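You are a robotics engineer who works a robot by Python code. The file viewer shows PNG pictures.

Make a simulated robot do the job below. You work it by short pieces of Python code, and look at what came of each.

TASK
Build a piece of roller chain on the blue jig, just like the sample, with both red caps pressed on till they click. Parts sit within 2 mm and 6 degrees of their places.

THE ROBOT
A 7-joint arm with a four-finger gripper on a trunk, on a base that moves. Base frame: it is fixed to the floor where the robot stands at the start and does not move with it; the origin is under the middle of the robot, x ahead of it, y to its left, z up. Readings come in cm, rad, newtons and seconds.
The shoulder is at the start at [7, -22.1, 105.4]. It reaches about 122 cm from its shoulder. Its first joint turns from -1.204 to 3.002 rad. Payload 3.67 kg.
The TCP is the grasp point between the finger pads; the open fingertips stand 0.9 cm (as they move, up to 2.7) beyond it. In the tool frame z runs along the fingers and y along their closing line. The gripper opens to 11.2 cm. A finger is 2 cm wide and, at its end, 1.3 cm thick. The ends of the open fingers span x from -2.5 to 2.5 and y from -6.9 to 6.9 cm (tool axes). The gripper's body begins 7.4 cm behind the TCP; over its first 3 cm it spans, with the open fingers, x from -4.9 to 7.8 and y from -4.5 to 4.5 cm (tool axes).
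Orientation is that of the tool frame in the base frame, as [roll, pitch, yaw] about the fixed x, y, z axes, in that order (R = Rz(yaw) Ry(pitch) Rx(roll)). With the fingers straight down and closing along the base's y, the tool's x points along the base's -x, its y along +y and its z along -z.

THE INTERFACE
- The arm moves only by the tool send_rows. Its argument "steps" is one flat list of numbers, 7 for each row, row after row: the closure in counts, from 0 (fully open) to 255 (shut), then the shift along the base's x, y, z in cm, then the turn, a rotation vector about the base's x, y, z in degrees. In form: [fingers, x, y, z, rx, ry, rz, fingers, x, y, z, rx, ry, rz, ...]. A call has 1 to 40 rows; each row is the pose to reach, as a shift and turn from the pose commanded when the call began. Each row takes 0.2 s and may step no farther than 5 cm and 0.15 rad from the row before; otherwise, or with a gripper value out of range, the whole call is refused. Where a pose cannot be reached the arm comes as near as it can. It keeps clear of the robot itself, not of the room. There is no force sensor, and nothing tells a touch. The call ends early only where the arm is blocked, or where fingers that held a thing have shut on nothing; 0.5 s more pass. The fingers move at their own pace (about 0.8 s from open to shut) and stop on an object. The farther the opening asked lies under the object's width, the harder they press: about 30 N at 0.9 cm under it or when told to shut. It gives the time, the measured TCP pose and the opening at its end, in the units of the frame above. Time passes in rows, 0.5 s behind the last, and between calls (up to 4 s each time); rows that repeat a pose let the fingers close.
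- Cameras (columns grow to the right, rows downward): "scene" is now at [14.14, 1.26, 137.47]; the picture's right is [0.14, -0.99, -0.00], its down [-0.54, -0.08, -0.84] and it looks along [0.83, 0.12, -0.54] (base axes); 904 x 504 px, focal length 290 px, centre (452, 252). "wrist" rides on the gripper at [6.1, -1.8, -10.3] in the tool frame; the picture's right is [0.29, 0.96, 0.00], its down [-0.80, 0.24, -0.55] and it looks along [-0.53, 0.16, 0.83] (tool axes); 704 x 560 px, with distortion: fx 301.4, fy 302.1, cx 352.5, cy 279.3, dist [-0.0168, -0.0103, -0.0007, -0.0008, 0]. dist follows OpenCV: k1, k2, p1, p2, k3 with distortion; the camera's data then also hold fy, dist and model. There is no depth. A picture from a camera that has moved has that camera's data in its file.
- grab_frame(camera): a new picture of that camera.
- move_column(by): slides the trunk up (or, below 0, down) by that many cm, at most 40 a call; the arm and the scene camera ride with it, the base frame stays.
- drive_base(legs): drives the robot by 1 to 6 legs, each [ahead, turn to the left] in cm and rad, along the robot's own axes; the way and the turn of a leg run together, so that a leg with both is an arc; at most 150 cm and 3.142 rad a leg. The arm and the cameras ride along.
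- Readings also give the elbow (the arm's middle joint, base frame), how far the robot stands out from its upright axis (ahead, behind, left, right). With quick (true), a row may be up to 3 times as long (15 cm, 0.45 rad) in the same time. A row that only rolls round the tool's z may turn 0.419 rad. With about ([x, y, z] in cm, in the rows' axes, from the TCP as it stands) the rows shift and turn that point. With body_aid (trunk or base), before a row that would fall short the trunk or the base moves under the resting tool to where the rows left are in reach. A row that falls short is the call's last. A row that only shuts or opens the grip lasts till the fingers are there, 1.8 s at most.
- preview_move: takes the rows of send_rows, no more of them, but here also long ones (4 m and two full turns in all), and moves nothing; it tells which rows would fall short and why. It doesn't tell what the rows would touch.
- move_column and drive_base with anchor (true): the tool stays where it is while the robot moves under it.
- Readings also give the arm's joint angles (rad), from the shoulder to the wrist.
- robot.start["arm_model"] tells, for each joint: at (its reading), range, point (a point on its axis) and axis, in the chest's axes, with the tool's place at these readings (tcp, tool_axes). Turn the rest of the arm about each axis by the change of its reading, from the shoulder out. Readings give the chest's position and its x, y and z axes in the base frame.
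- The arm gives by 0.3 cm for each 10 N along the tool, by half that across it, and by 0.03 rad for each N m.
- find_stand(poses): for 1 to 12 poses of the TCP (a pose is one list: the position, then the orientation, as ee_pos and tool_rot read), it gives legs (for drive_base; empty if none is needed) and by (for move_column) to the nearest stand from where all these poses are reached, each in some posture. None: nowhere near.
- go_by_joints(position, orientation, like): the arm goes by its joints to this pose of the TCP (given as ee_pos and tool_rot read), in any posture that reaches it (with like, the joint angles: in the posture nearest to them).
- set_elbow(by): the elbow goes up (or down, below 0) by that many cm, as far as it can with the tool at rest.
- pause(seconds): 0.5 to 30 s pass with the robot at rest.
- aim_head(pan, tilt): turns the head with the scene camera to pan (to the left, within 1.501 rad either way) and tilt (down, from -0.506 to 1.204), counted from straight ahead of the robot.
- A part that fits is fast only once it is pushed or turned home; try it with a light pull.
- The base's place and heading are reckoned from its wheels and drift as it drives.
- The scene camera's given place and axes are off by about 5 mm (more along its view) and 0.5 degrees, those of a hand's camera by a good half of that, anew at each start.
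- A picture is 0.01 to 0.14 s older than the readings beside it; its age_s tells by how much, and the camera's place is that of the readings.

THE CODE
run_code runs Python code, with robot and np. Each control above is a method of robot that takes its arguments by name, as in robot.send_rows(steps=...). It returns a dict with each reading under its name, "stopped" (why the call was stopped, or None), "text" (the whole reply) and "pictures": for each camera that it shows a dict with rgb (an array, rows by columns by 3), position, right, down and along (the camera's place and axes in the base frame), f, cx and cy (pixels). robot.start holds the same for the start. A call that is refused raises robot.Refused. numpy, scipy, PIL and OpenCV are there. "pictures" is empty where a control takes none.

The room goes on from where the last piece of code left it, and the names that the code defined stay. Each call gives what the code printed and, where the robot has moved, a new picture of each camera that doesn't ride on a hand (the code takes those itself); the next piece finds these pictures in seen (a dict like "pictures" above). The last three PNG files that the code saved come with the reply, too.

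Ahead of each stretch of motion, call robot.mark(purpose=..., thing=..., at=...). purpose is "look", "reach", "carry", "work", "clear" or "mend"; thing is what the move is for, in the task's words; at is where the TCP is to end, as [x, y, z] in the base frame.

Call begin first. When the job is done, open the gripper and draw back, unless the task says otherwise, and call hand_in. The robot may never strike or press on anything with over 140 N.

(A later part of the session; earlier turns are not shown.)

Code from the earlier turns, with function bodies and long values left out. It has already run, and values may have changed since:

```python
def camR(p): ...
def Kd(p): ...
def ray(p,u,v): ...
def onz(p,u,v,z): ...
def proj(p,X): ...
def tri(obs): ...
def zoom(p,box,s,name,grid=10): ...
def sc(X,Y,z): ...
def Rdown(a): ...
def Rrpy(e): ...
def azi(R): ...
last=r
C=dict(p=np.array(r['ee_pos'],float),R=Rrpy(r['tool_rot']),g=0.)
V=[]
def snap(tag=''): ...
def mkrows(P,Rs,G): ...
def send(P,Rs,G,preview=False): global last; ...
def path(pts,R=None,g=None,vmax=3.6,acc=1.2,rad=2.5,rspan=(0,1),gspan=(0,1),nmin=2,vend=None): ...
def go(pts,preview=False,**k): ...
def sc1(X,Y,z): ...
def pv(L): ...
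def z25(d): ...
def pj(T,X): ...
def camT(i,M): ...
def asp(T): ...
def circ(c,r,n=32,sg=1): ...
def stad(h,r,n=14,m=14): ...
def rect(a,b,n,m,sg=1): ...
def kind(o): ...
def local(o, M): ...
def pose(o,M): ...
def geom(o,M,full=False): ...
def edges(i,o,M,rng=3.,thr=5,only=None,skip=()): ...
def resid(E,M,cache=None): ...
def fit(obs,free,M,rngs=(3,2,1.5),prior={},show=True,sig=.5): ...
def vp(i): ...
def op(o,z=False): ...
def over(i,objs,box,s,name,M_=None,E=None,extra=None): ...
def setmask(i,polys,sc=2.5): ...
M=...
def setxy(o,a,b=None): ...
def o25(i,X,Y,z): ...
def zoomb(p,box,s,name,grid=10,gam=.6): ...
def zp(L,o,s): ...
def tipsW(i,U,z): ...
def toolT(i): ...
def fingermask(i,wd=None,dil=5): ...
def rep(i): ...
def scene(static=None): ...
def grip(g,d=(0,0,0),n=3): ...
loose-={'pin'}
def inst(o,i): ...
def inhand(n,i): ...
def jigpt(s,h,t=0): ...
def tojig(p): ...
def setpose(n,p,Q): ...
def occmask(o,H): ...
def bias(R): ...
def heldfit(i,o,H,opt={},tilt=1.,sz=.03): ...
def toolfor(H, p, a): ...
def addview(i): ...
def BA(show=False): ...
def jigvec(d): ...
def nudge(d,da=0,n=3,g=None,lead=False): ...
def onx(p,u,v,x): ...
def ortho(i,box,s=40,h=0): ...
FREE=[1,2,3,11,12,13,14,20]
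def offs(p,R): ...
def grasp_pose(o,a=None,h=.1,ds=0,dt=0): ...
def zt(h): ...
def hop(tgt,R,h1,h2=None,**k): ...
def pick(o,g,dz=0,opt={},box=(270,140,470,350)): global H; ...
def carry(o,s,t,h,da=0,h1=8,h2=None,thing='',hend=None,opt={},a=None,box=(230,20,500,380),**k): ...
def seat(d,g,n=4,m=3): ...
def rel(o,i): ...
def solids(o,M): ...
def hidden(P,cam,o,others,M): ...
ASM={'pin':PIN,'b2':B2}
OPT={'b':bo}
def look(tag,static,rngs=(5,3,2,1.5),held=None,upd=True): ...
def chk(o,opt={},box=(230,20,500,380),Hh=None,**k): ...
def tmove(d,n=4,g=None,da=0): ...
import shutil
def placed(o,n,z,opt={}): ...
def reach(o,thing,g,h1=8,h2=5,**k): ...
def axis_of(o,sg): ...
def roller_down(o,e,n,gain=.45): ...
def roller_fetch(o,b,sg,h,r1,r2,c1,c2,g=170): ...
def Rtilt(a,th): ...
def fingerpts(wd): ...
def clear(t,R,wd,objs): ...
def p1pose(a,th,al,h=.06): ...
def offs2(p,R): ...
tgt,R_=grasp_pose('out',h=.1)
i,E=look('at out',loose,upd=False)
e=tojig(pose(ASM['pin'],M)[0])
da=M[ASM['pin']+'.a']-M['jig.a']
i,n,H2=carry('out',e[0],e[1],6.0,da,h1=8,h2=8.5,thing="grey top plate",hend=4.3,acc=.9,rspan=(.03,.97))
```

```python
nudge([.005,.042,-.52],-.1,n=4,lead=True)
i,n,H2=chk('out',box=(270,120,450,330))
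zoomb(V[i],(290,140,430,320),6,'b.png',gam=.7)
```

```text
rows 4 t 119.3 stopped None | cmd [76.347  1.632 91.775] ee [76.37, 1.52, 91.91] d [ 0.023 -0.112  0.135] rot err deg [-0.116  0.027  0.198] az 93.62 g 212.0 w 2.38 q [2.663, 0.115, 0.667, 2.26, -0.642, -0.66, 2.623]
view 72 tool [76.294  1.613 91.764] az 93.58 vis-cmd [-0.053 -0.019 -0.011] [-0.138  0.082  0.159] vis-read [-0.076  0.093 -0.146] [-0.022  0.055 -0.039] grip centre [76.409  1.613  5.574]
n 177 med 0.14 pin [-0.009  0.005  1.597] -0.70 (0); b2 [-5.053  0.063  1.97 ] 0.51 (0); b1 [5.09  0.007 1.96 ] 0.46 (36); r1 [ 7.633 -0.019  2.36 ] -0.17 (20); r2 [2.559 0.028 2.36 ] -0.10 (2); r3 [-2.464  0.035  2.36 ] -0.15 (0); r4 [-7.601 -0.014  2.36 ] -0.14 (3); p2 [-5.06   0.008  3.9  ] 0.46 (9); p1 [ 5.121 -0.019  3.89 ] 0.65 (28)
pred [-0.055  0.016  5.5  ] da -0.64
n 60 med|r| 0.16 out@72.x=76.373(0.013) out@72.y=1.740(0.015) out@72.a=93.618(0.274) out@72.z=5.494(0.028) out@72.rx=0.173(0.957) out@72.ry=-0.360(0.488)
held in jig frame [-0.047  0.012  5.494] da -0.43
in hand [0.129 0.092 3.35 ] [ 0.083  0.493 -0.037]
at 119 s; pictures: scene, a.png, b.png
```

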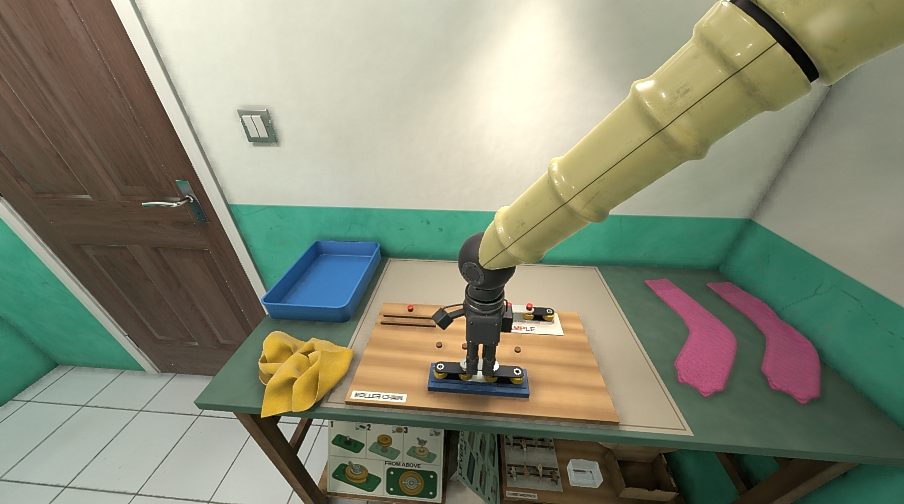

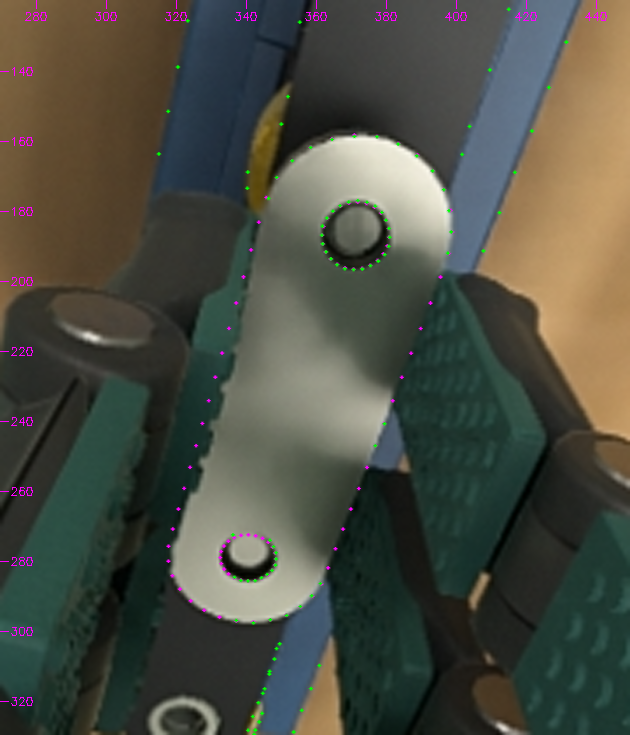

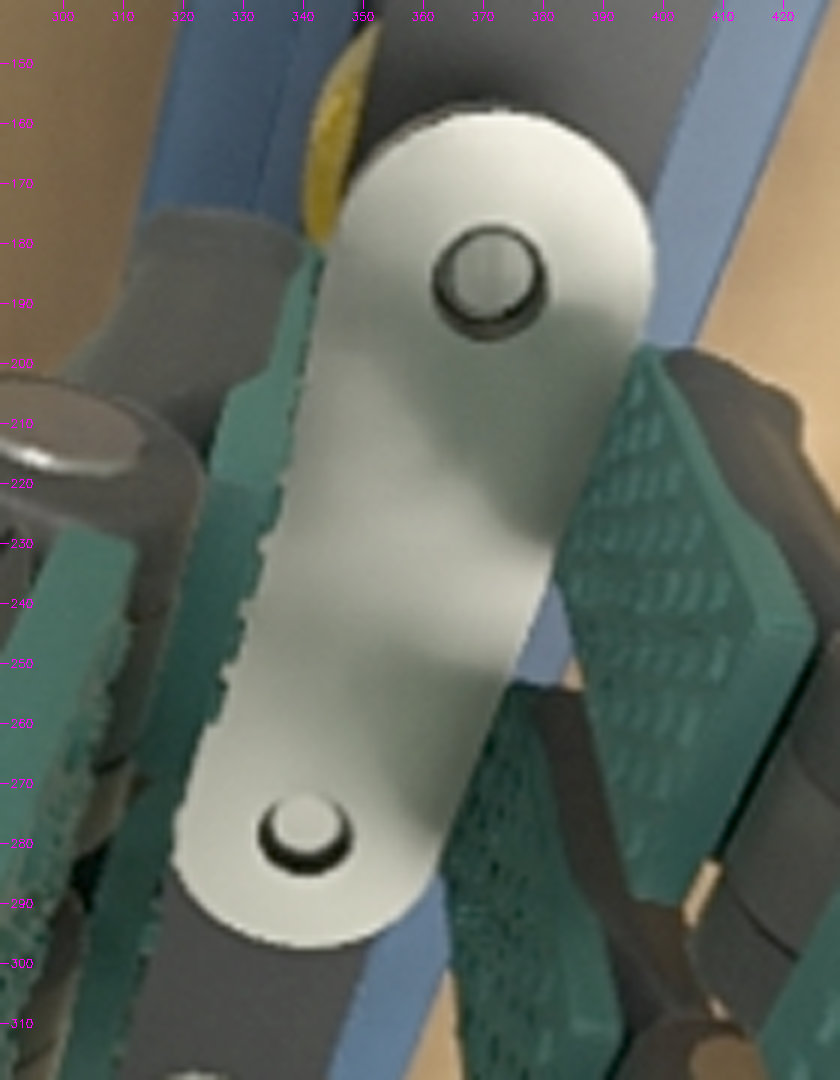

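```python
FREE.append(i)
nudge([.02,0,-1.15],0,n=5,lead=True)
i,n,H2=chk('out',dict(only=('o',)),box=(270,120,450,330),sz=.1)
assert M[n+'.z']<4.5
FREE.append(i)
robot.mark(purpose="clear",thing="grey top plate",at=list(C['p']))
grip(180)
OPT['out']=dict(only=('o',))
i,n,H2=chk('out',OPT['out'],box=(270,120,450,330),tilt=1,sz=.2)
zoomb(V[i],(290,140,430,320),6,'b.png',gam=.7)
```

```text
rows 5 t 120.8 stopped None | cmd [76.345  1.652 90.625] ee [76.38, 1.72, 90.69] d [0.035 0.068 0.065] rot err deg [-0.223 -0.105  0.141] az 93.56 g 212.0 w 2.38 q [2.653, 0.096, 0.654, 2.265, -0.648, -0.632, 2.628]
view 73 tool [76.238  1.63  90.649] az 93.57 vis-cmd [-0.108 -0.022  0.024] [-0.235  0.012  0.144] vis-read [-0.142 -0.09  -0.041] [-0.012  0.117  0.003] grip centre [76.357  1.624  4.459]
n 170 med 0.15 pin [-0.009  0.005  1.597] -0.70 (0); b2 [-5.053  0.063  1.97 ] 0.51 (0); b1 [5.093 0.008 1.96 ] 0.42 (36); r1 [ 7.638 -0.018  2.36 ] -0.17 (16); r2 [2.559 0.028 2.36 ] -0.10 (0); r3 [-2.464  0.035  2.36 ] -0.15 (0); r4 [-7.601 -0.023  2.36 ] -0.14 (3); p2 [-5.061  0.002  3.9  ] 0.45 (13); p1 [ 5.123 -0.028  3.89 ] 0.77 (28)
pred [-0.04   0.068  4.385] da -0.66
n 25 med|r| 0.16 out@73.x=76.317(0.024) out@73.y=1.731(0.026) out@73.a=93.294(0.408) out@73.z=4.359(0.076) out@73.rx=0.094(0.982) out@73.ry=0.111(0.744)
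held in jig frame [-0.052  0.068  4.359] da -0.76
in hand [0.11  0.087 3.37 ] [0.069 0.123 0.273]
rows 3 t 121.7 stopped None | cmd [76.345  1.652 90.625] ee [76.4, 1.75, 90.68] d [0.055 0.098 0.055] rot err deg [-0.223 -0.105  0.198] az 93.62 g 180.0 w 3.31 q [2.653, 0.096, 0.654, 2.265, -0.648, -0.632, 2.627]
view 74 tool [76.253  1.67  90.631] az 93.57 vis-cmd [-0.093  0.018  0.005] [-0.216  0.039  0.149] vis-read [-0.147 -0.08  -0.049] [ 0.007  0.144 -0.05 ] grip centre [76.37   1.665  4.441]
n 172 med 0.15 pin [-0.009  0.005  1.597] -0.70 (0); b2 [-5.053  0.063  1.97 ] 0.51 (0); b1 [5.093 0.009 1.96 ] 0.35 (36); r1 [ 7.639 -0.017  2.36 ] -0.17 (17); r2 [2.558 0.033 2.36 ] -0.10 (1); r3 [-2.464  0.035  2.36 ] -0.15 (0); r4 [-7.601 -0.032  2.36 ] -0.14 (3); p2 [-5.062 -0.004  3.9  ] 0.46 (13); p1 [ 5.125 -0.03   3.89 ] 0.84 (27)
pred [-0.     0.051  4.366] da -0.65
n 41 med|r| 0.12 out@74.x=76.330(0.018) out@74.y=1.794(0.026) out@74.a=93.590(0.339) out@74.z=4.328(0.074) out@74.rx=0.071(0.966) out@74.ry=0.120(0.725)
held in jig frame [0.009 0.051 4.328] da -0.46
in hand [0.131 0.088 3.383] [ 0.019  0.093 -0.018]
at 122 s; pictures: scene, a.png, b.png
```

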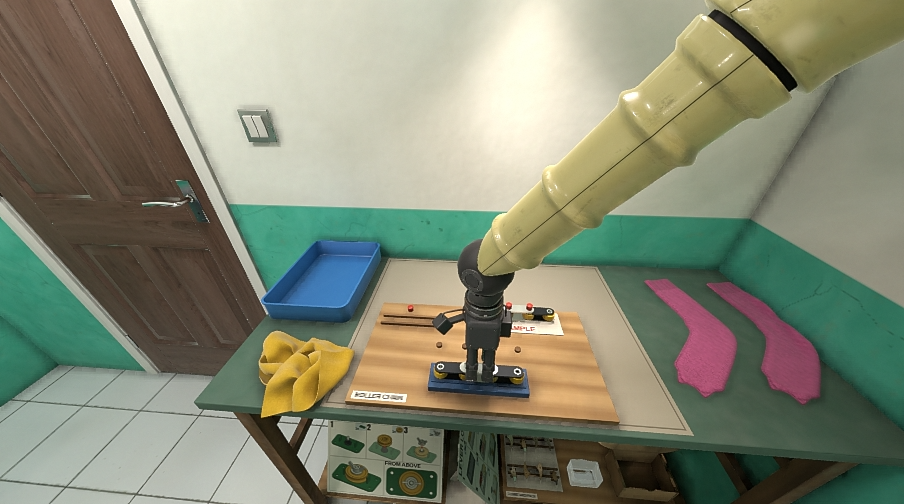

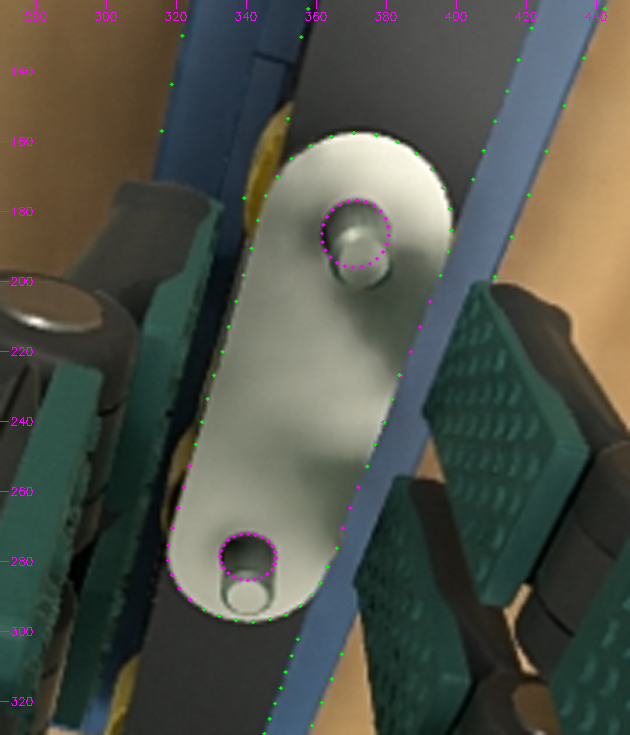

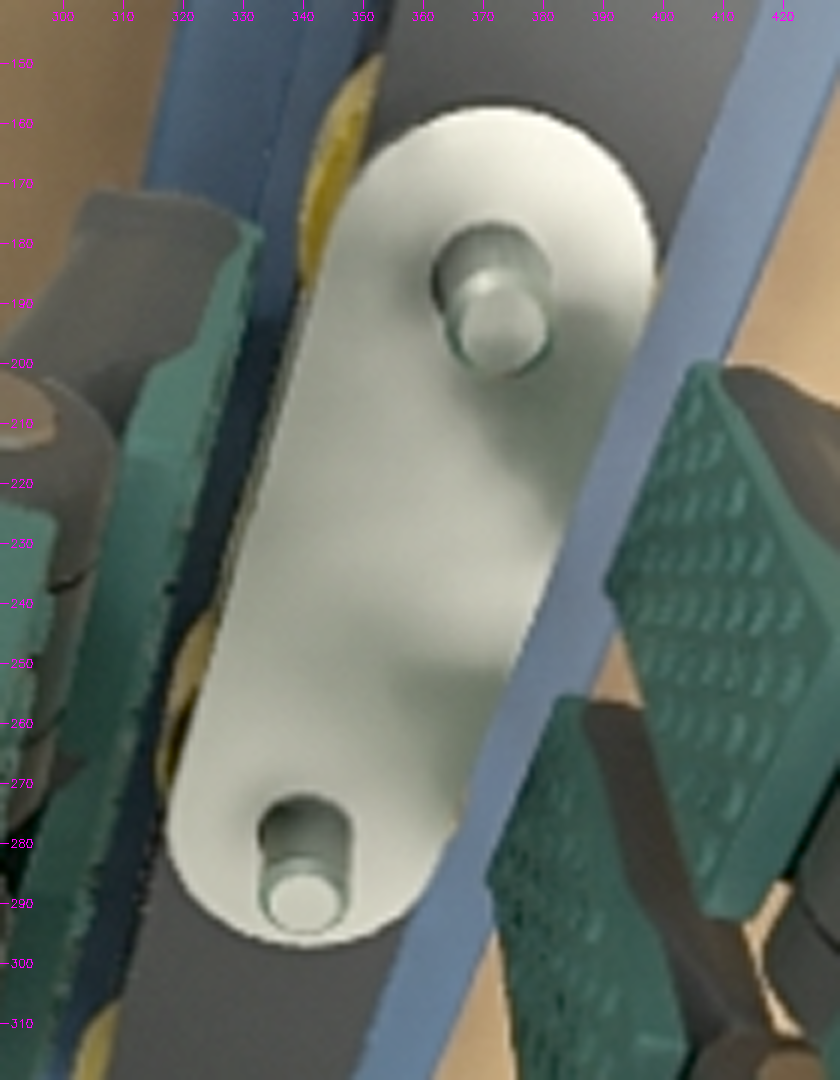

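```python
FREE.append(i); placed('out',n,4.3,OPT['out'])
cA=tri([(asp(camT(1,M)),330.7,328.2),(asp(camT(50,M)),609,239)]); cB=tri([(asp(camT(1,M)),387.6,334.2),(asp(camT(60,M)),587.5,364)]); print(cA,cB)
setxy('c8',cA[0]);setxy('c9',cB[0]); setxy('out9',cA[0],cB[0])
for k in('c8','c9'): M[k+'.z']=cA[0][2]-M['zb']-1.195
M['out9.z']=M['c8.z']-.45
for j in(1,50,60): V[j]['all']=['c8','c9','out9']
E=fit([(1,'c8'),(1,'c9'),(50,'c8'),(50,'c9'),(60,'c9')]+[(j,'out9',OPT['out']) for j in(1,50,60)],op('c8',1)+op('c9',1)+op('out9',1),M,rngs=(4,3,2,1.5))
over(50,['c8','c9','out9'],(520,20,704,290),5,'a.png',E=E)
```

```text
n 39 med|r| 0.15 out@74.x=76.337(0.011) out@74.y=1.789(0.015) out@74.a=93.698(0.313)
out [0.004 0.044 4.3  ] -0.3542124529302839
(array([96.123, -9.38 , 87.272]), [array([0.1, 0.3]), array([-0.8, -0.1])]) (array([95.451, -4.342, 87.641]), [array([0.1, 0.3]), array([-0.7, -0.2])])
n 170 med|r| 0.18 c8.x=95.826(0.057) c8.y=-9.397(0.010) c8.z=3.518(0.058) c9.x=95.639(0.057) c9.y=-4.297(0.021) c9.z=3.127(0.061) out9.x=95.783(0.034) out9.y=-6.956(0.015) out9.a=98.347(0.302) out9.z=2.719(0.043)
at 122 s; pictures: a.png
```

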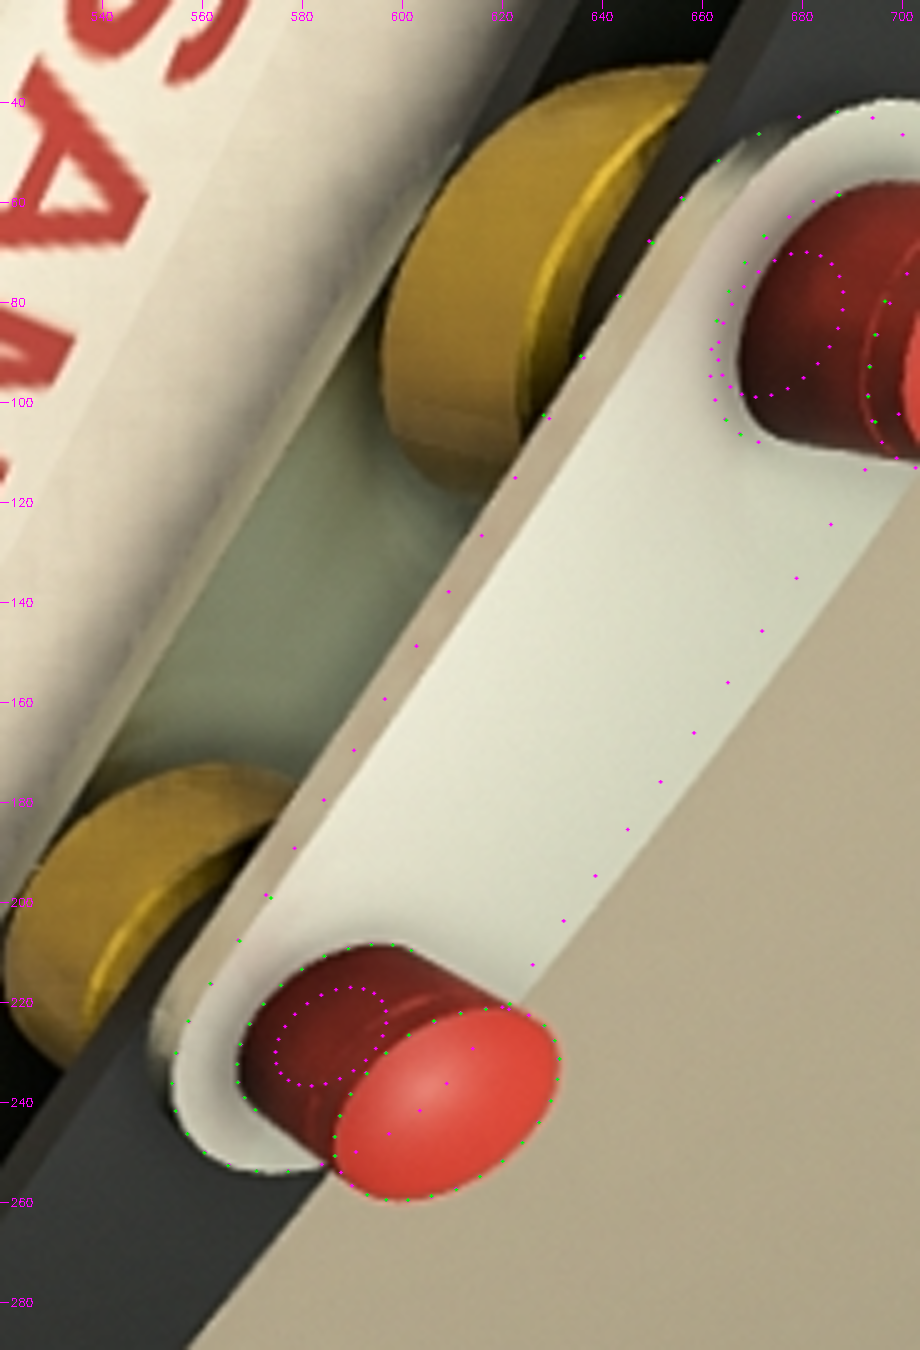

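```python
ax=jigvec([1,0,0]); c8=pose('c8',M)[0]
for zs in(3.5,3.35):
    c8=onz(asp(camT(50,M)),609,239.7,M['zb']+zs+1.195)
    setxy('c8',c8);setxy('c9',c8+5.08*ax); setxy('out9',c8,c8+5.08*ax); M['c8.z']=M['c9.z']=zs; M['out9.z']=zs-.58
    E=fit([(1,'c8'),(1,'c9'),(50,'c8'),(50,'c9'),(60,'c9')]+[(j,'out9',OPT['out']) for j in(1,50,60)],op('c8',1)+op('c9',1)+op('out9',1),M,rngs=(3,2,1.5,1.5))
over(50,['c8','c9','out9'],(520,20,704,290),4,'a.png',E=E)
over(1,['c8','c9','out9'],(300,280,420,350),8,'b.png',E=E)
```

```text
n 263 med|r| 0.10 c8.x=95.826(0.057) c8.y=-9.397(0.010) c8.z=3.518(0.058) c9.x=95.457(0.023) c9.y=-4.328(0.009) c9.z=3.527(0.022) out9.x=95.652(0.027) out9.y=-6.865(0.012) out9.a=94.056(0.237) out9.z=3.081(0.031)
n 263 med|r| 0.10 c8.x=95.826(0.057) c8.y=-9.397(0.010) c8.z=3.518(0.058) c9.x=95.457(0.023) c9.y=-4.328(0.009) c9.z=3.527(0.022) out9.x=95.652(0.027) out9.y=-6.865(0.012) out9.a=94.056(0.237) out9.z=3.081(0.031)
at 122 s; pictures: a.png, b.png
```

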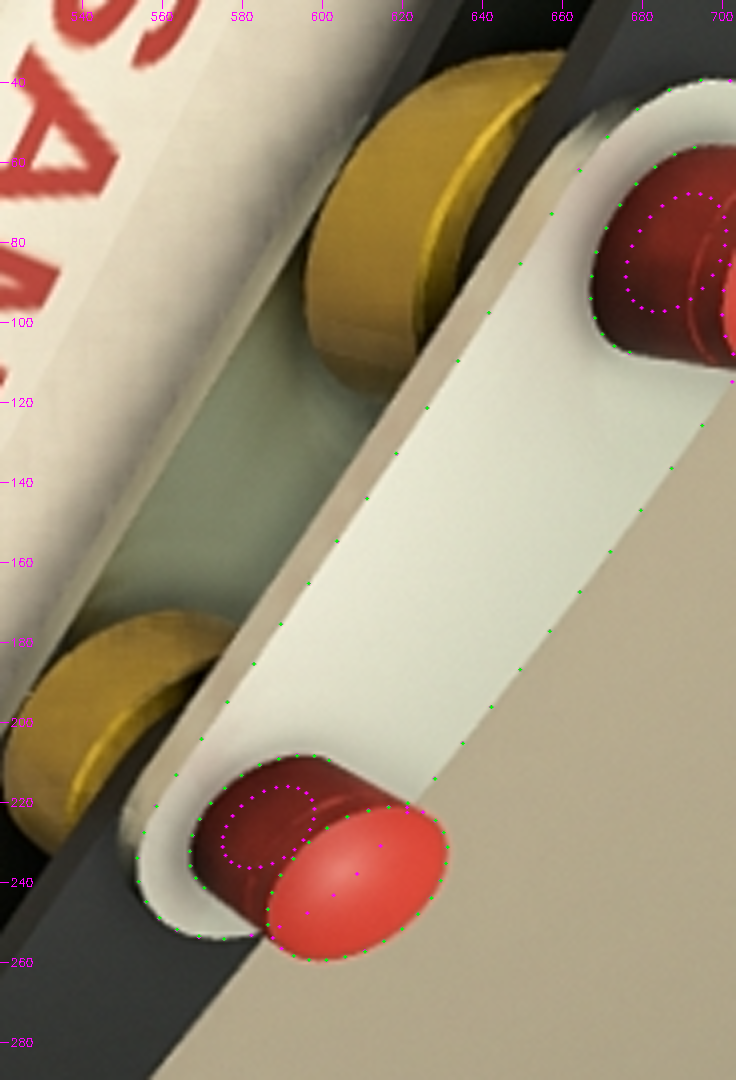

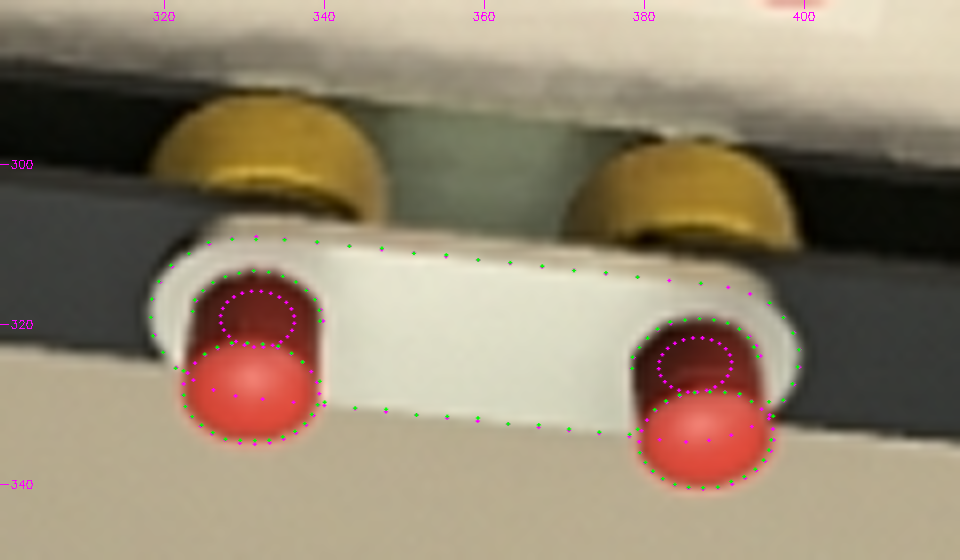

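```python
SAMPLE={'c8','c9'}; loose|=SAMPLE
i=reach('c1',"red cap",200,a=94,h=.68,h1=8,h2=4.5,dt=.12)
```

```text
every row is in reach
rows 14 t 125.0 stopped None | cmd [94.595 21.036 86.916] ee [94.72, 21.15, 86.9] d [ 0.125  0.114 -0.016] rot err deg [-0.047 -0.152 -0.035] az 93.97 g 200.0 w 2.41 q [2.314, -0.162, 0.735, 1.613, -0.574, -0.866, 2.541]
view 75 tool [94.51  21.125 86.93 ] az 93.93 vis-cmd [-0.084  0.089  0.014] [-0.008 -0.077 -0.072] vis-read [-0.21  -0.025  0.03 ] [ 0.039  0.075 -0.037] grip centre [94.634 21.133  0.741]
n 216 med 0.23 pin [-0.009  0.005  1.597] -0.73 (13); b2 [-5.051  0.056  1.97 ] 0.50 (47); b1 [5.094 0.012 1.96 ] 0.35 (12); r1 [ 7.639 -0.017  2.36 ] -0.17 (0); r2 [2.558 0.033 2.36 ] -0.10 (0); r3 [-2.466  0.018  2.36 ] -0.15 (10); r4 [-7.602 -0.031  2.36 ] -0.14 (1); p2 [-5.066  0.01   3.9  ] 0.43 (15); p1 [ 5.125 -0.03   3.89 ] 0.84 (0); out [0.004 0.056 4.3  ] -0.42 (12)
c1 rel. to tips [-0.059 -0.132  0.74 ] da -93.93
at 125 s; pictures: scene, b.png
```

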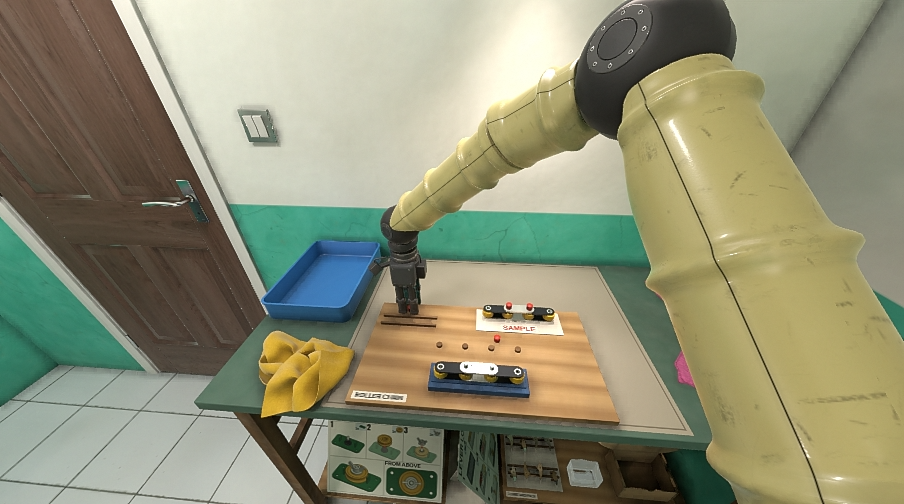

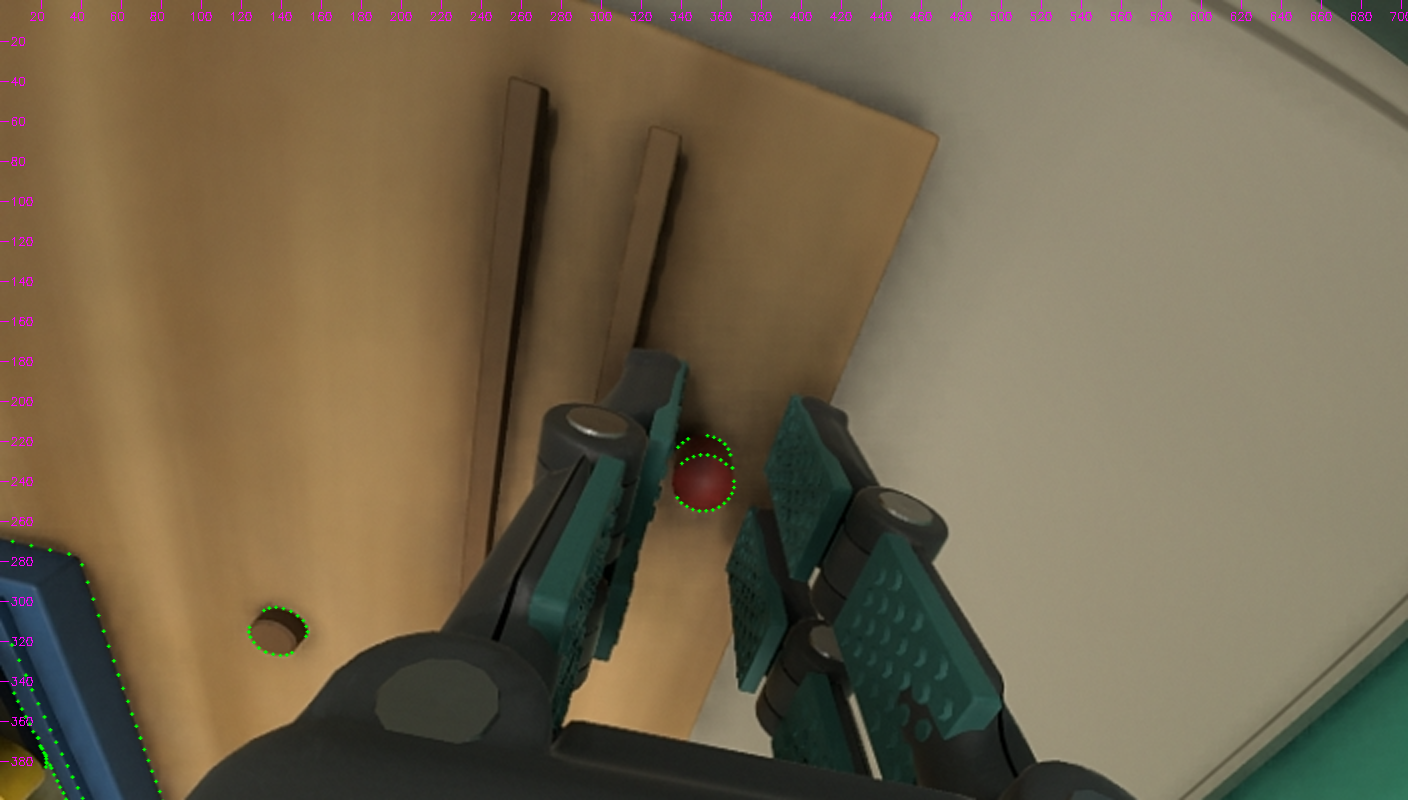

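```python
print([onz(asp(camT(i,M)),*u,M['zb']+.6)-pose('c1',M)[0] for u in((339.5,67.5),(318.5,170))])
dv=C['R']@[-.03,-.10,0]; dv[2]=-.08
grip(255,dv,n=6); loose.discard('c1')
H=(np.array([0,.1,3.92]),np.diag([1,-1,-1.]))
i,E=look('grip c1',loose,held=('c1',H),upd=False)
t,R=toolT(i); H=(np.array([0,.1,t[2]-M['zb']]),H[1])
n,E2,H2=heldfit(i,'c1',H,tilt=.3,sz=.01)
over(i,[n],(320,200,390,275),12,'a.png',E=E2)
zoomb(V[i],(290,150,430,330),6,'b.png',gam=.55)
```

```text
[array([-2.836,  6.335,  0.6  ]), array([-2.467,  2.476,  0.6  ])]
rows 6 t 126.3 stopped None | cmd [94.497 20.999 86.836] ee [94.6, 21.14, 86.82] d [ 0.103  0.141 -0.016] rot err deg [-0.047 -0.152 -0.035] az 93.97 g 255.0 w 1.11 q [2.313, -0.164, 0.733, 1.614, -0.574, -0.864, 2.539]
view 76 tool [94.436 21.032 86.762] az 93.96 vis-cmd [-0.061  0.033 -0.074] [-0.057 -0.067 -0.038] vis-read [-0.164 -0.108 -0.058] [-0.01   0.085 -0.003] grip centre [94.559 21.037  0.572]
n 184 med 0.24 pin [-0.009  0.004  1.597] -0.72 (15); b2 [-5.05   0.059  1.97 ] 0.42 (47); b1 [5.094 0.007 1.96 ] 0.37 (12); r1 [ 7.639 -0.017  2.36 ] -0.17 (0); r2 [2.558 0.033 2.36 ] -0.10 (0); r3 [-2.467  0.016  2.36 ] -0.15 (11); r4 [-7.601 -0.032  2.36 ] -0.14 (1); p2 [-5.065  0.009  3.9  ] 0.42 (15); p1 [ 5.125 -0.03   3.89 ] 0.84 (0); out [0.005 0.06  4.3  ] -0.46 (10)
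pred [ 17.916 -19.474   0.   ] da -0.09
n 8 med|r| 0.17 c1@76.x=94.522(0.036) c1@76.y=21.068(0.025) c1@76.z=0.000(0.010) c1@76.rx=-0.062(0.299) c1@76.ry=0.055(0.298)
held in jig frame [ 17.95  -19.458   0.   ] da -0.09
in hand [0.034 0.085 3.842] [0.001 0.006 0.   ]
at 126 s; pictures: scene, a.png, b.png
```

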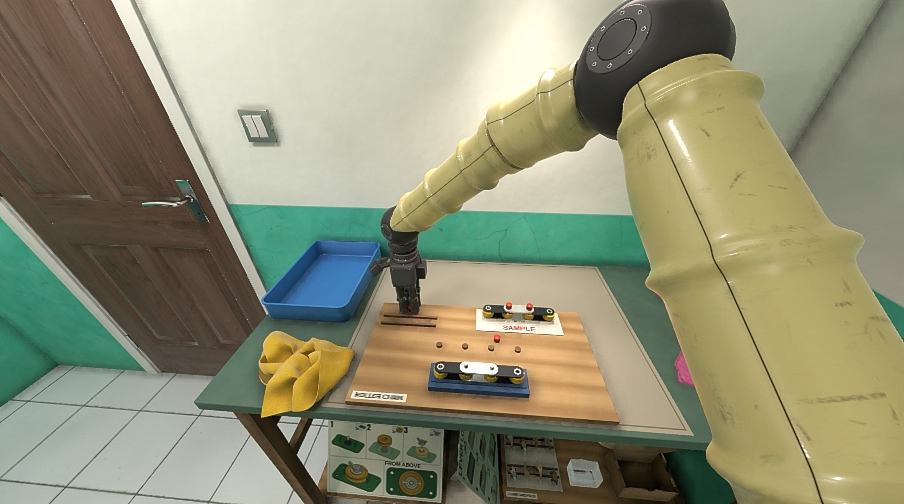

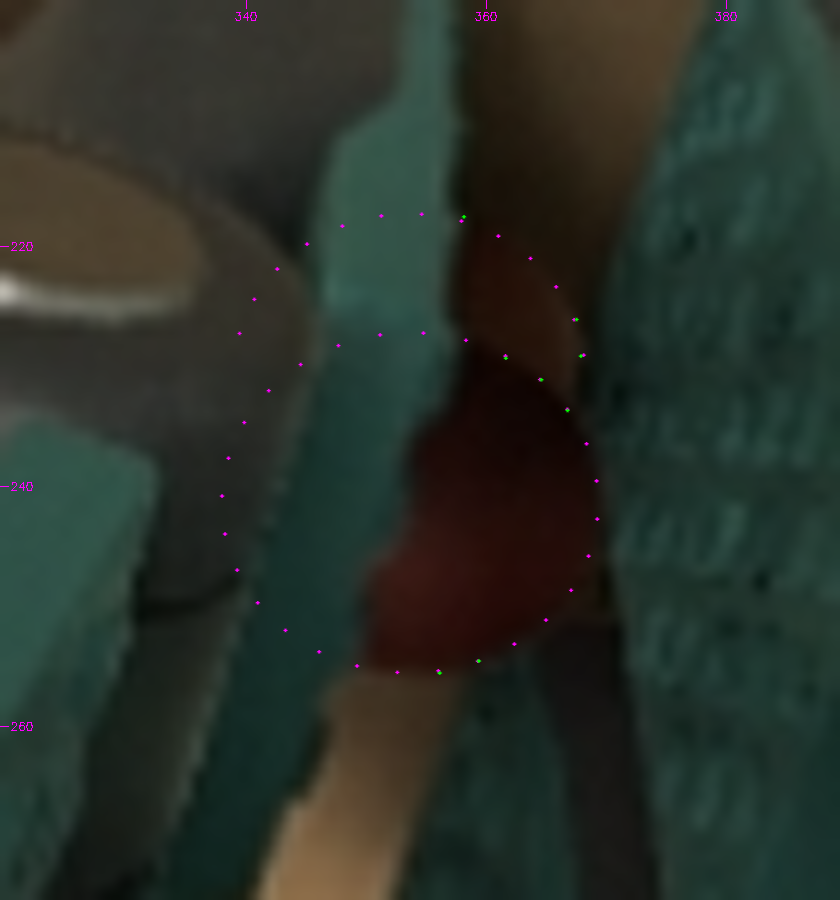

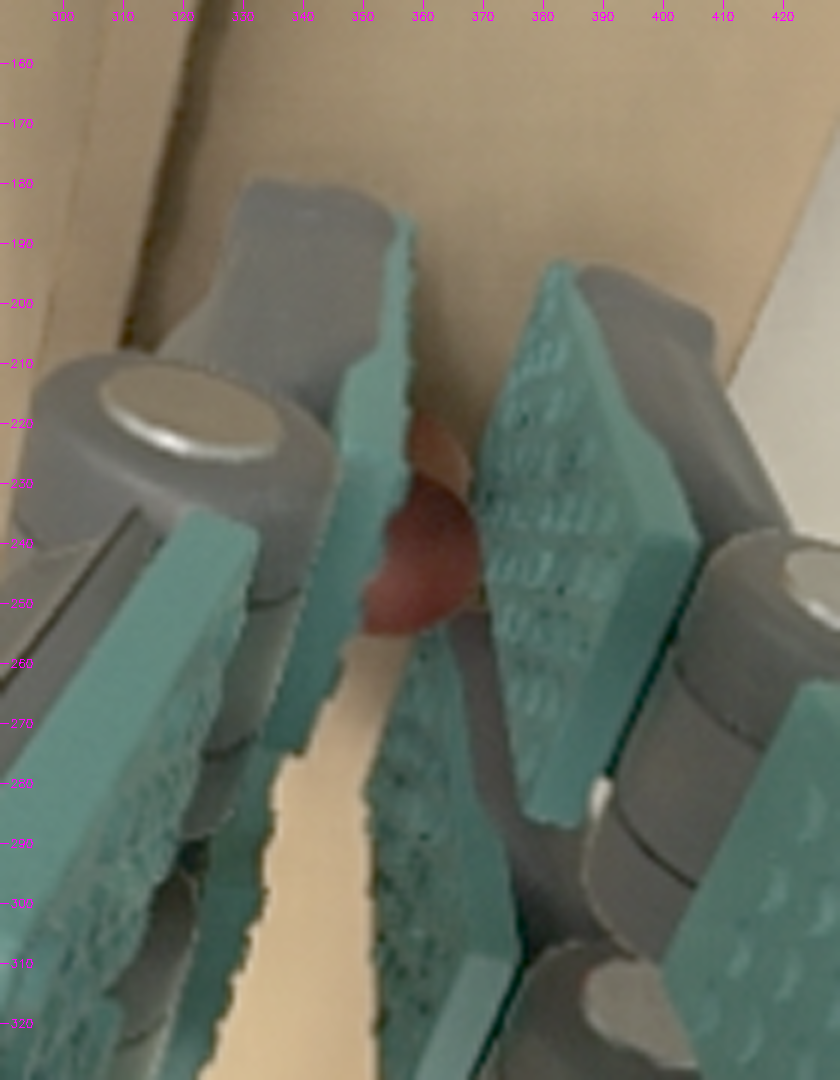

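```python
H=(np.array([.02,.092,3.845]),np.diag([1,-1,-1.]))
e=axis_of('pin',1); print(e)
i,n,H2=carry('c1',e[0],e[1]+.008,5.98,0,h1=6,h2=9.5,thing="red cap",hend=4.75,acc=.9,opt=dict(thr=3))
print(axis_of('pin',1))
zoomb(V[i],(290,150,430,330),6,'b.png',gam=.55)
```

```text
[ 2.529 -0.027  1.597]
every row is in reach
rows 14 t 129.4 stopped None | cmd [76.214  4.265 92.775] ee [76.19, 4.27, 92.83] d [-0.024  0.005  0.055] rot err deg [-0.051 -0.095 -0.088] az 93.97 g 255.0 w 1.02 q [2.665, 0.087, 0.71, 2.229, -0.606, -0.681, 2.628]
view 77 tool [76.136  4.28  92.709] az 93.95 vis-cmd [-0.078  0.016 -0.065] [-0.073 -0.028 -0.099] vis-read [-0.054  0.01  -0.121] [-0.022  0.067 -0.012] grip centre [76.258  4.285  6.519]
n 156 med 0.14 pin [-0.009  0.005  1.597] -0.70 (0); b2 [-5.053  0.063  1.97 ] 0.51 (0); b1 [5.088 0.016 1.96 ] 0.37 (35); r1 [ 7.632 -0.021  2.36 ] -0.17 (14); r2 [2.558 0.033 2.36 ] -0.10 (0); r3 [-2.464  0.035  2.36 ] -0.15 (0); r4 [-7.601 -0.032  2.36 ] -0.14 (0); p2 [-5.062 -0.004  3.9  ] 0.46 (0); p1 [ 5.115 -0.021  3.89 ] 0.80 (25); out [0.006 0.043 4.3  ] -0.36 (2)
pred [ 2.518 -0.025  5.944] da -0.10
n 10 med|r| 0.14 c1@77.x=76.226(0.034) c1@77.y=4.312(0.030) c1@77.z=5.944(0.030) c1@77.rx=0.086(0.970) c1@77.ry=0.268(0.926)
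held in jig frame [ 2.528 -0.023  5.944] da -0.10
in hand [0.03  0.09  3.845] [ 0.108 -0.193 -0.   ]
[ 2.529 -0.027  1.597]
at 129 s; pictures: scene, a.png, b.png
```

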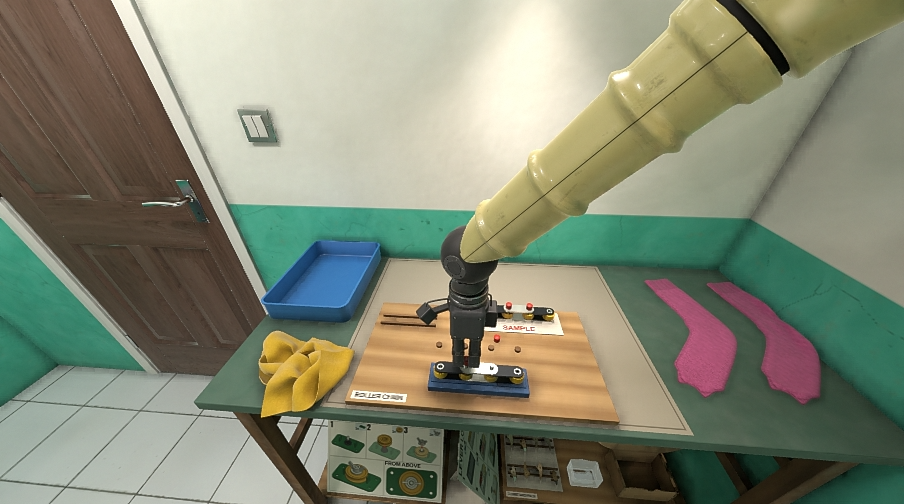

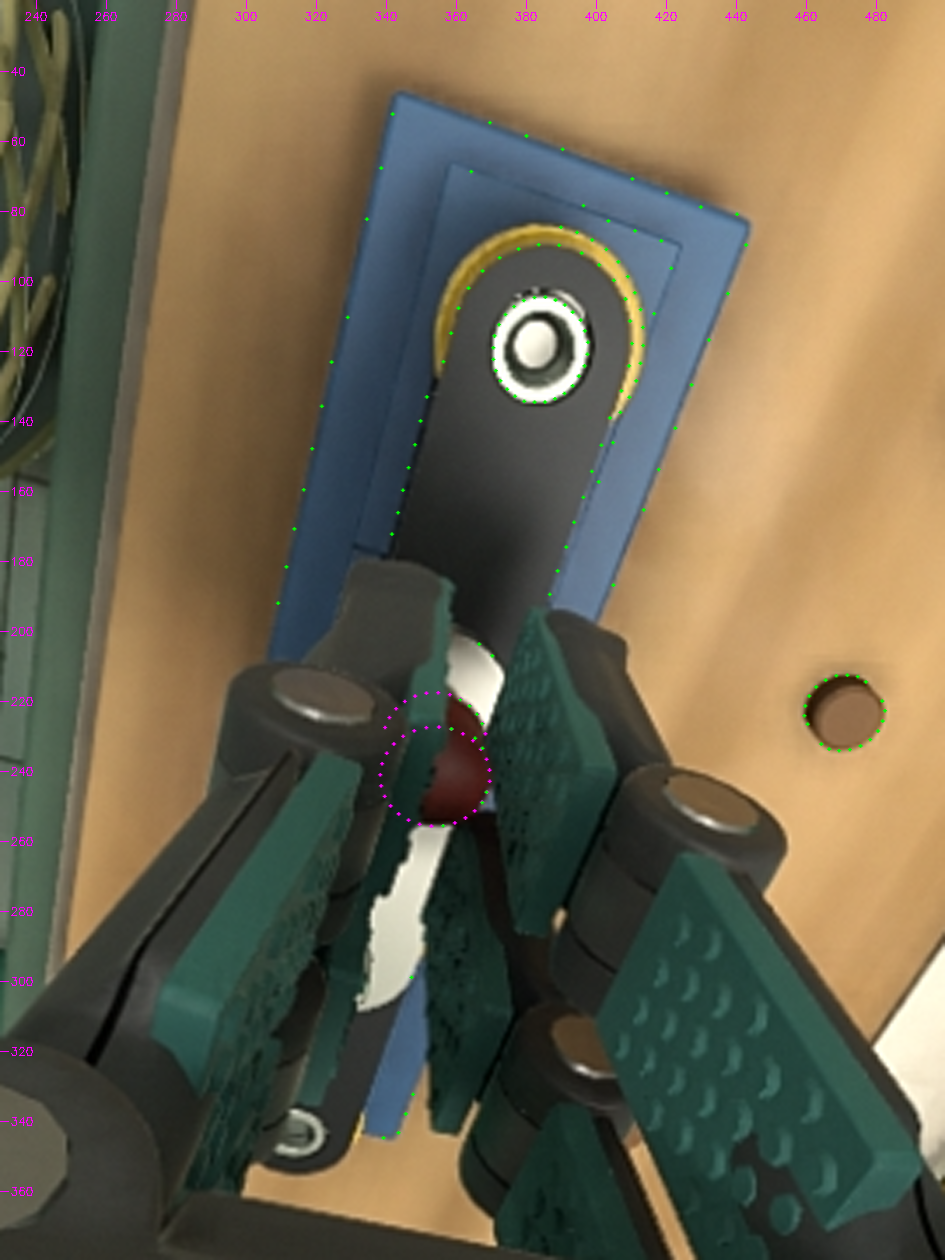

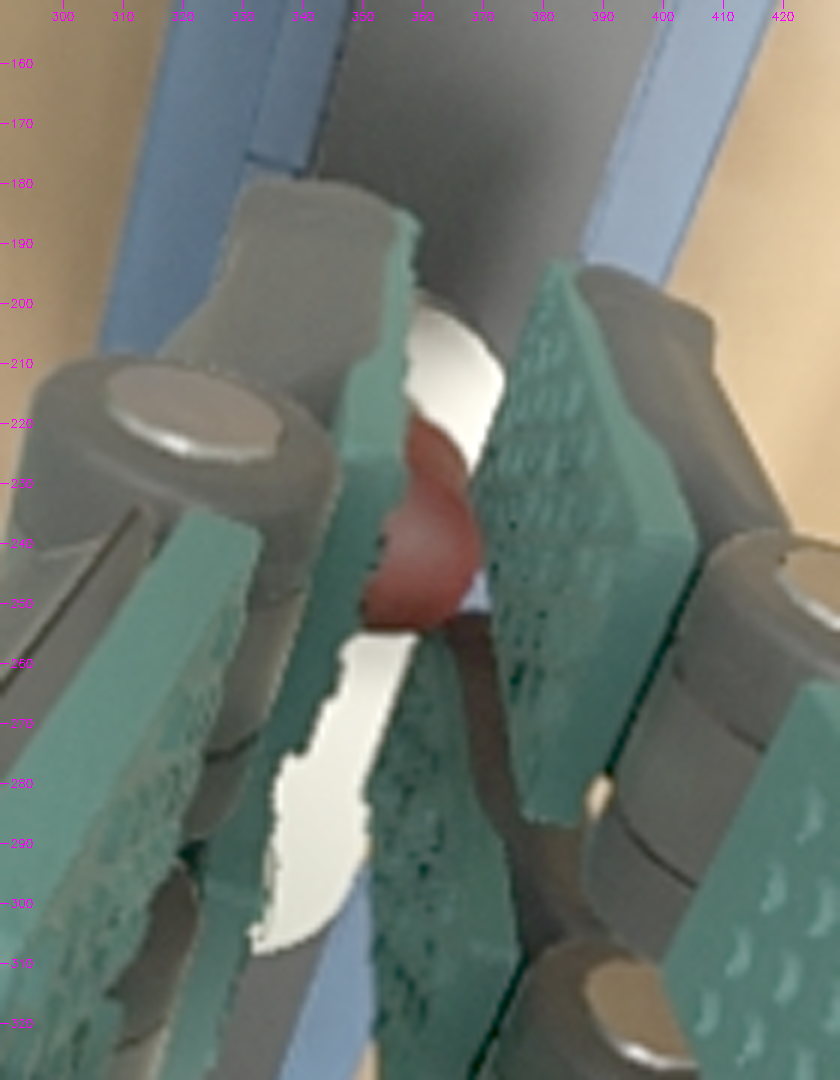

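```python
robot.mark(purpose="work",thing="red cap",at=list(C['p']-[0,0,1.2]))
nudge([0,.005,-.62],0,n=4)
co=dict(thr=3)
i,n,H2=chk('c1',co)
```

```text
rows 4 t 130.5 stopped None | cmd [76.209  4.264 92.155] ee [76.18, 4.3, 92.2] d [-0.029  0.036  0.045] rot err deg [-0.051 -0.095 -0.088] az 93.97 g 255.0 w 1.02 q [2.658, 0.079, 0.703, 2.231, -0.609, -0.667, 2.63]
view 78 tool [76.172  4.263 92.09 ] az 93.98 vis-cmd [-0.037 -0.002 -0.064] [-0.08  -0.032 -0.075] vis-read [-0.008 -0.037 -0.11 ] [-0.029  0.063  0.012] grip centre [76.294  4.266  5.9  ]
n 154 med 0.14 pin [-0.009  0.005  1.597] -0.70 (0); b2 [-5.053  0.063  1.97 ] 0.51 (0); b1 [5.078 0.012 1.96 ] 0.34 (36); r1 [ 7.627 -0.023  2.36 ] -0.17 (14); r2 [2.558 0.033 2.36 ] -0.10 (0); r3 [-2.464  0.035  2.36 ] -0.15 (0); r4 [-7.601 -0.032  2.36 ] -0.14 (0); p2 [-5.062 -0.004  3.9  ] 0.46 (0); p1 [ 5.109 -0.023  3.89 ] 0.77 (23); out [0.01  0.041 4.3  ] -0.38 (2)
pred [ 2.498 -0.06   5.325] da -0.08
n 9 med|r| 0.09 c1@78.x=76.266(0.034) c1@78.y=4.292(0.029) c1@78.z=5.325(0.030) c1@78.rx=0.028(0.975) c1@78.ry=0.133(0.927)
held in jig frame [ 2.506 -0.062  5.325] da -0.08
in hand [0.028 0.094 3.845] [ 0.054 -0.05  -0.   ]
at 131 s; pictures: scene, a.png
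```

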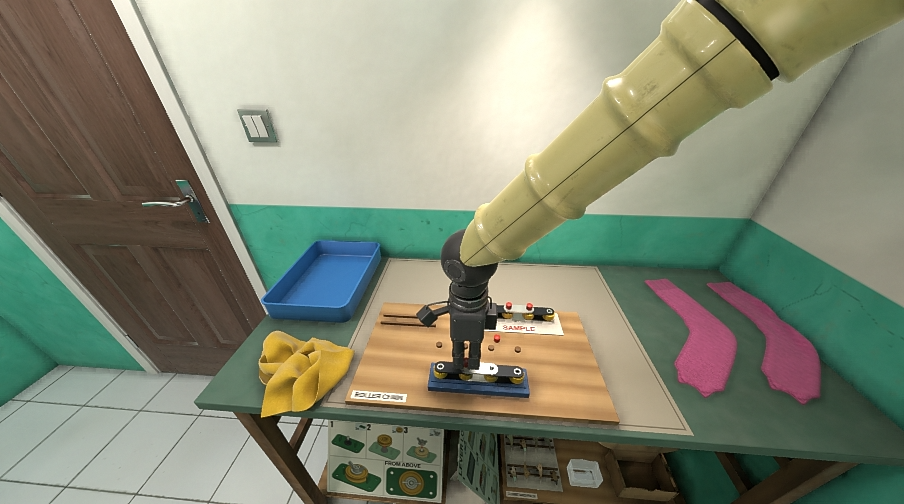

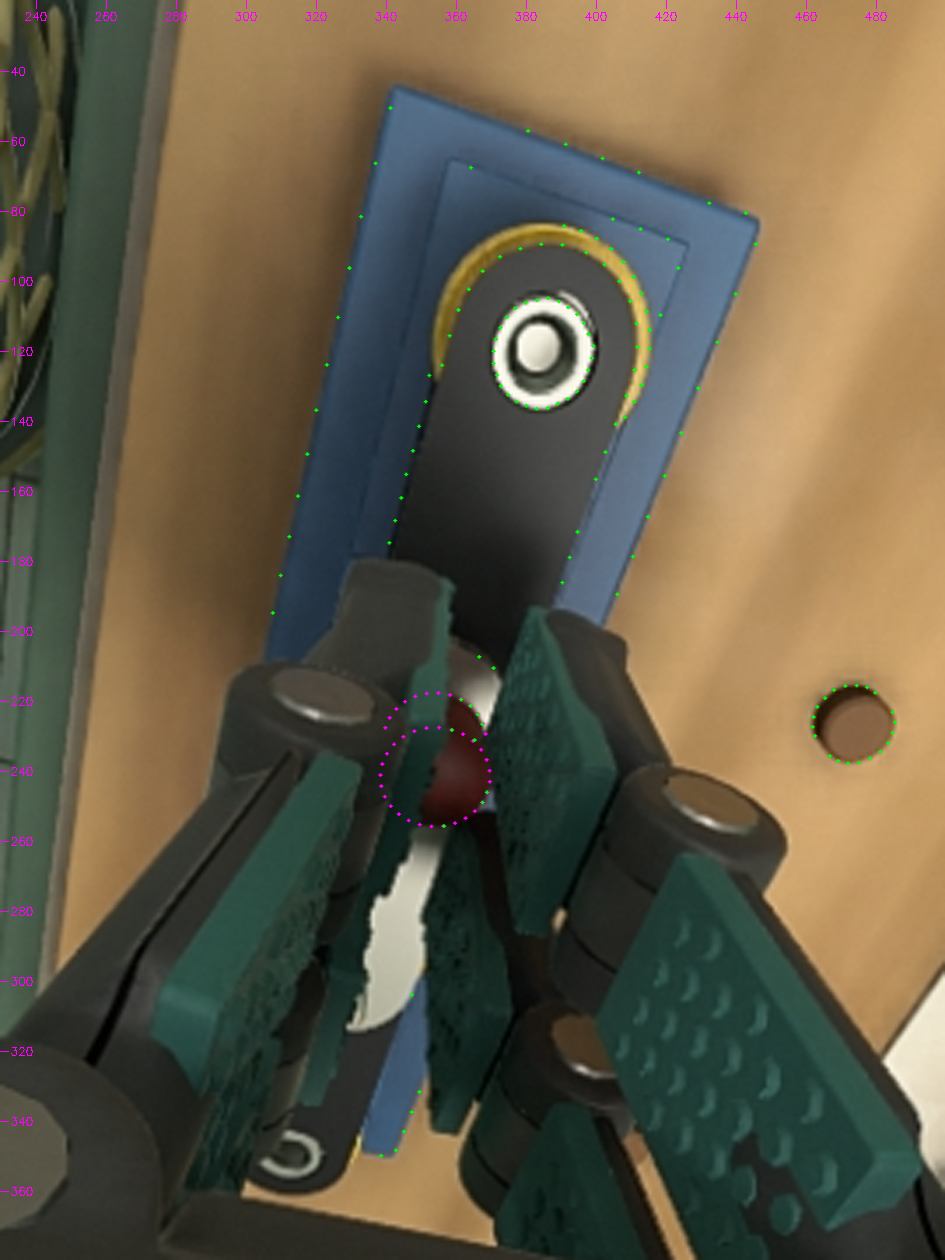

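```python
nudge([.012,.018,-1.2],0,n=7,lead=True)
i,n,H2=chk('c1',co,sz=.15)
zoomb(V[i],(290,150,430,330),6,'b.png',gam=.55)
```

```text
rows 7 t 132.0 stopped None | cmd [76.19   4.275 90.955] ee [76.26, 4.27, 91.59] d [ 0.07  -0.005  0.635] rot err deg [-0.15  -0.331 -0.259] az 93.79 g 255.0 w 1.02 q [2.649, 0.07, 0.702, 2.232, -0.625, -0.654, 2.644]
view 79 tool [76.139  4.3   91.533] az 93.88 vis-cmd [-0.051  0.025  0.579] [-0.213 -0.275 -0.168] vis-read [-0.121  0.03  -0.057] [-0.064  0.057  0.09 ] grip centre [76.275  4.296  5.344]
n 156 med 0.14 pin [-0.009  0.005  1.597] -0.70 (0); b2 [-5.053  0.063  1.97 ] 0.51 (0); b1 [5.084 0.011 1.96 ] 0.37 (35); r1 [ 7.623 -0.023  2.36 ] -0.17 (12); r2 [2.558 0.033 2.36 ] -0.10 (0); r3 [-2.464  0.035  2.36 ] -0.15 (0); r4 [-7.601 -0.032  2.36 ] -0.14 (0); p2 [-5.062 -0.004  3.9  ] 0.46 (0); p1 [ 5.11  -0.028  3.89 ] 0.75 (23); out [0.008 0.039 4.3  ] -0.37 (3)
pred [ 2.527 -0.046  4.769] da -0.17
n 9 med|r| 0.11 c1@79.x=76.254(0.050) c1@79.y=4.323(0.068) c1@79.z=4.776(0.146) c1@79.rx=-0.245(0.972) c1@79.ry=0.247(0.919)
held in jig frame [ 2.537 -0.052  4.776] da -0.17
in hand [0.03  0.099 3.838] [ 0.015 -0.015  0.   ]
at 132 s; pictures: scene, a.png, b.png
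```

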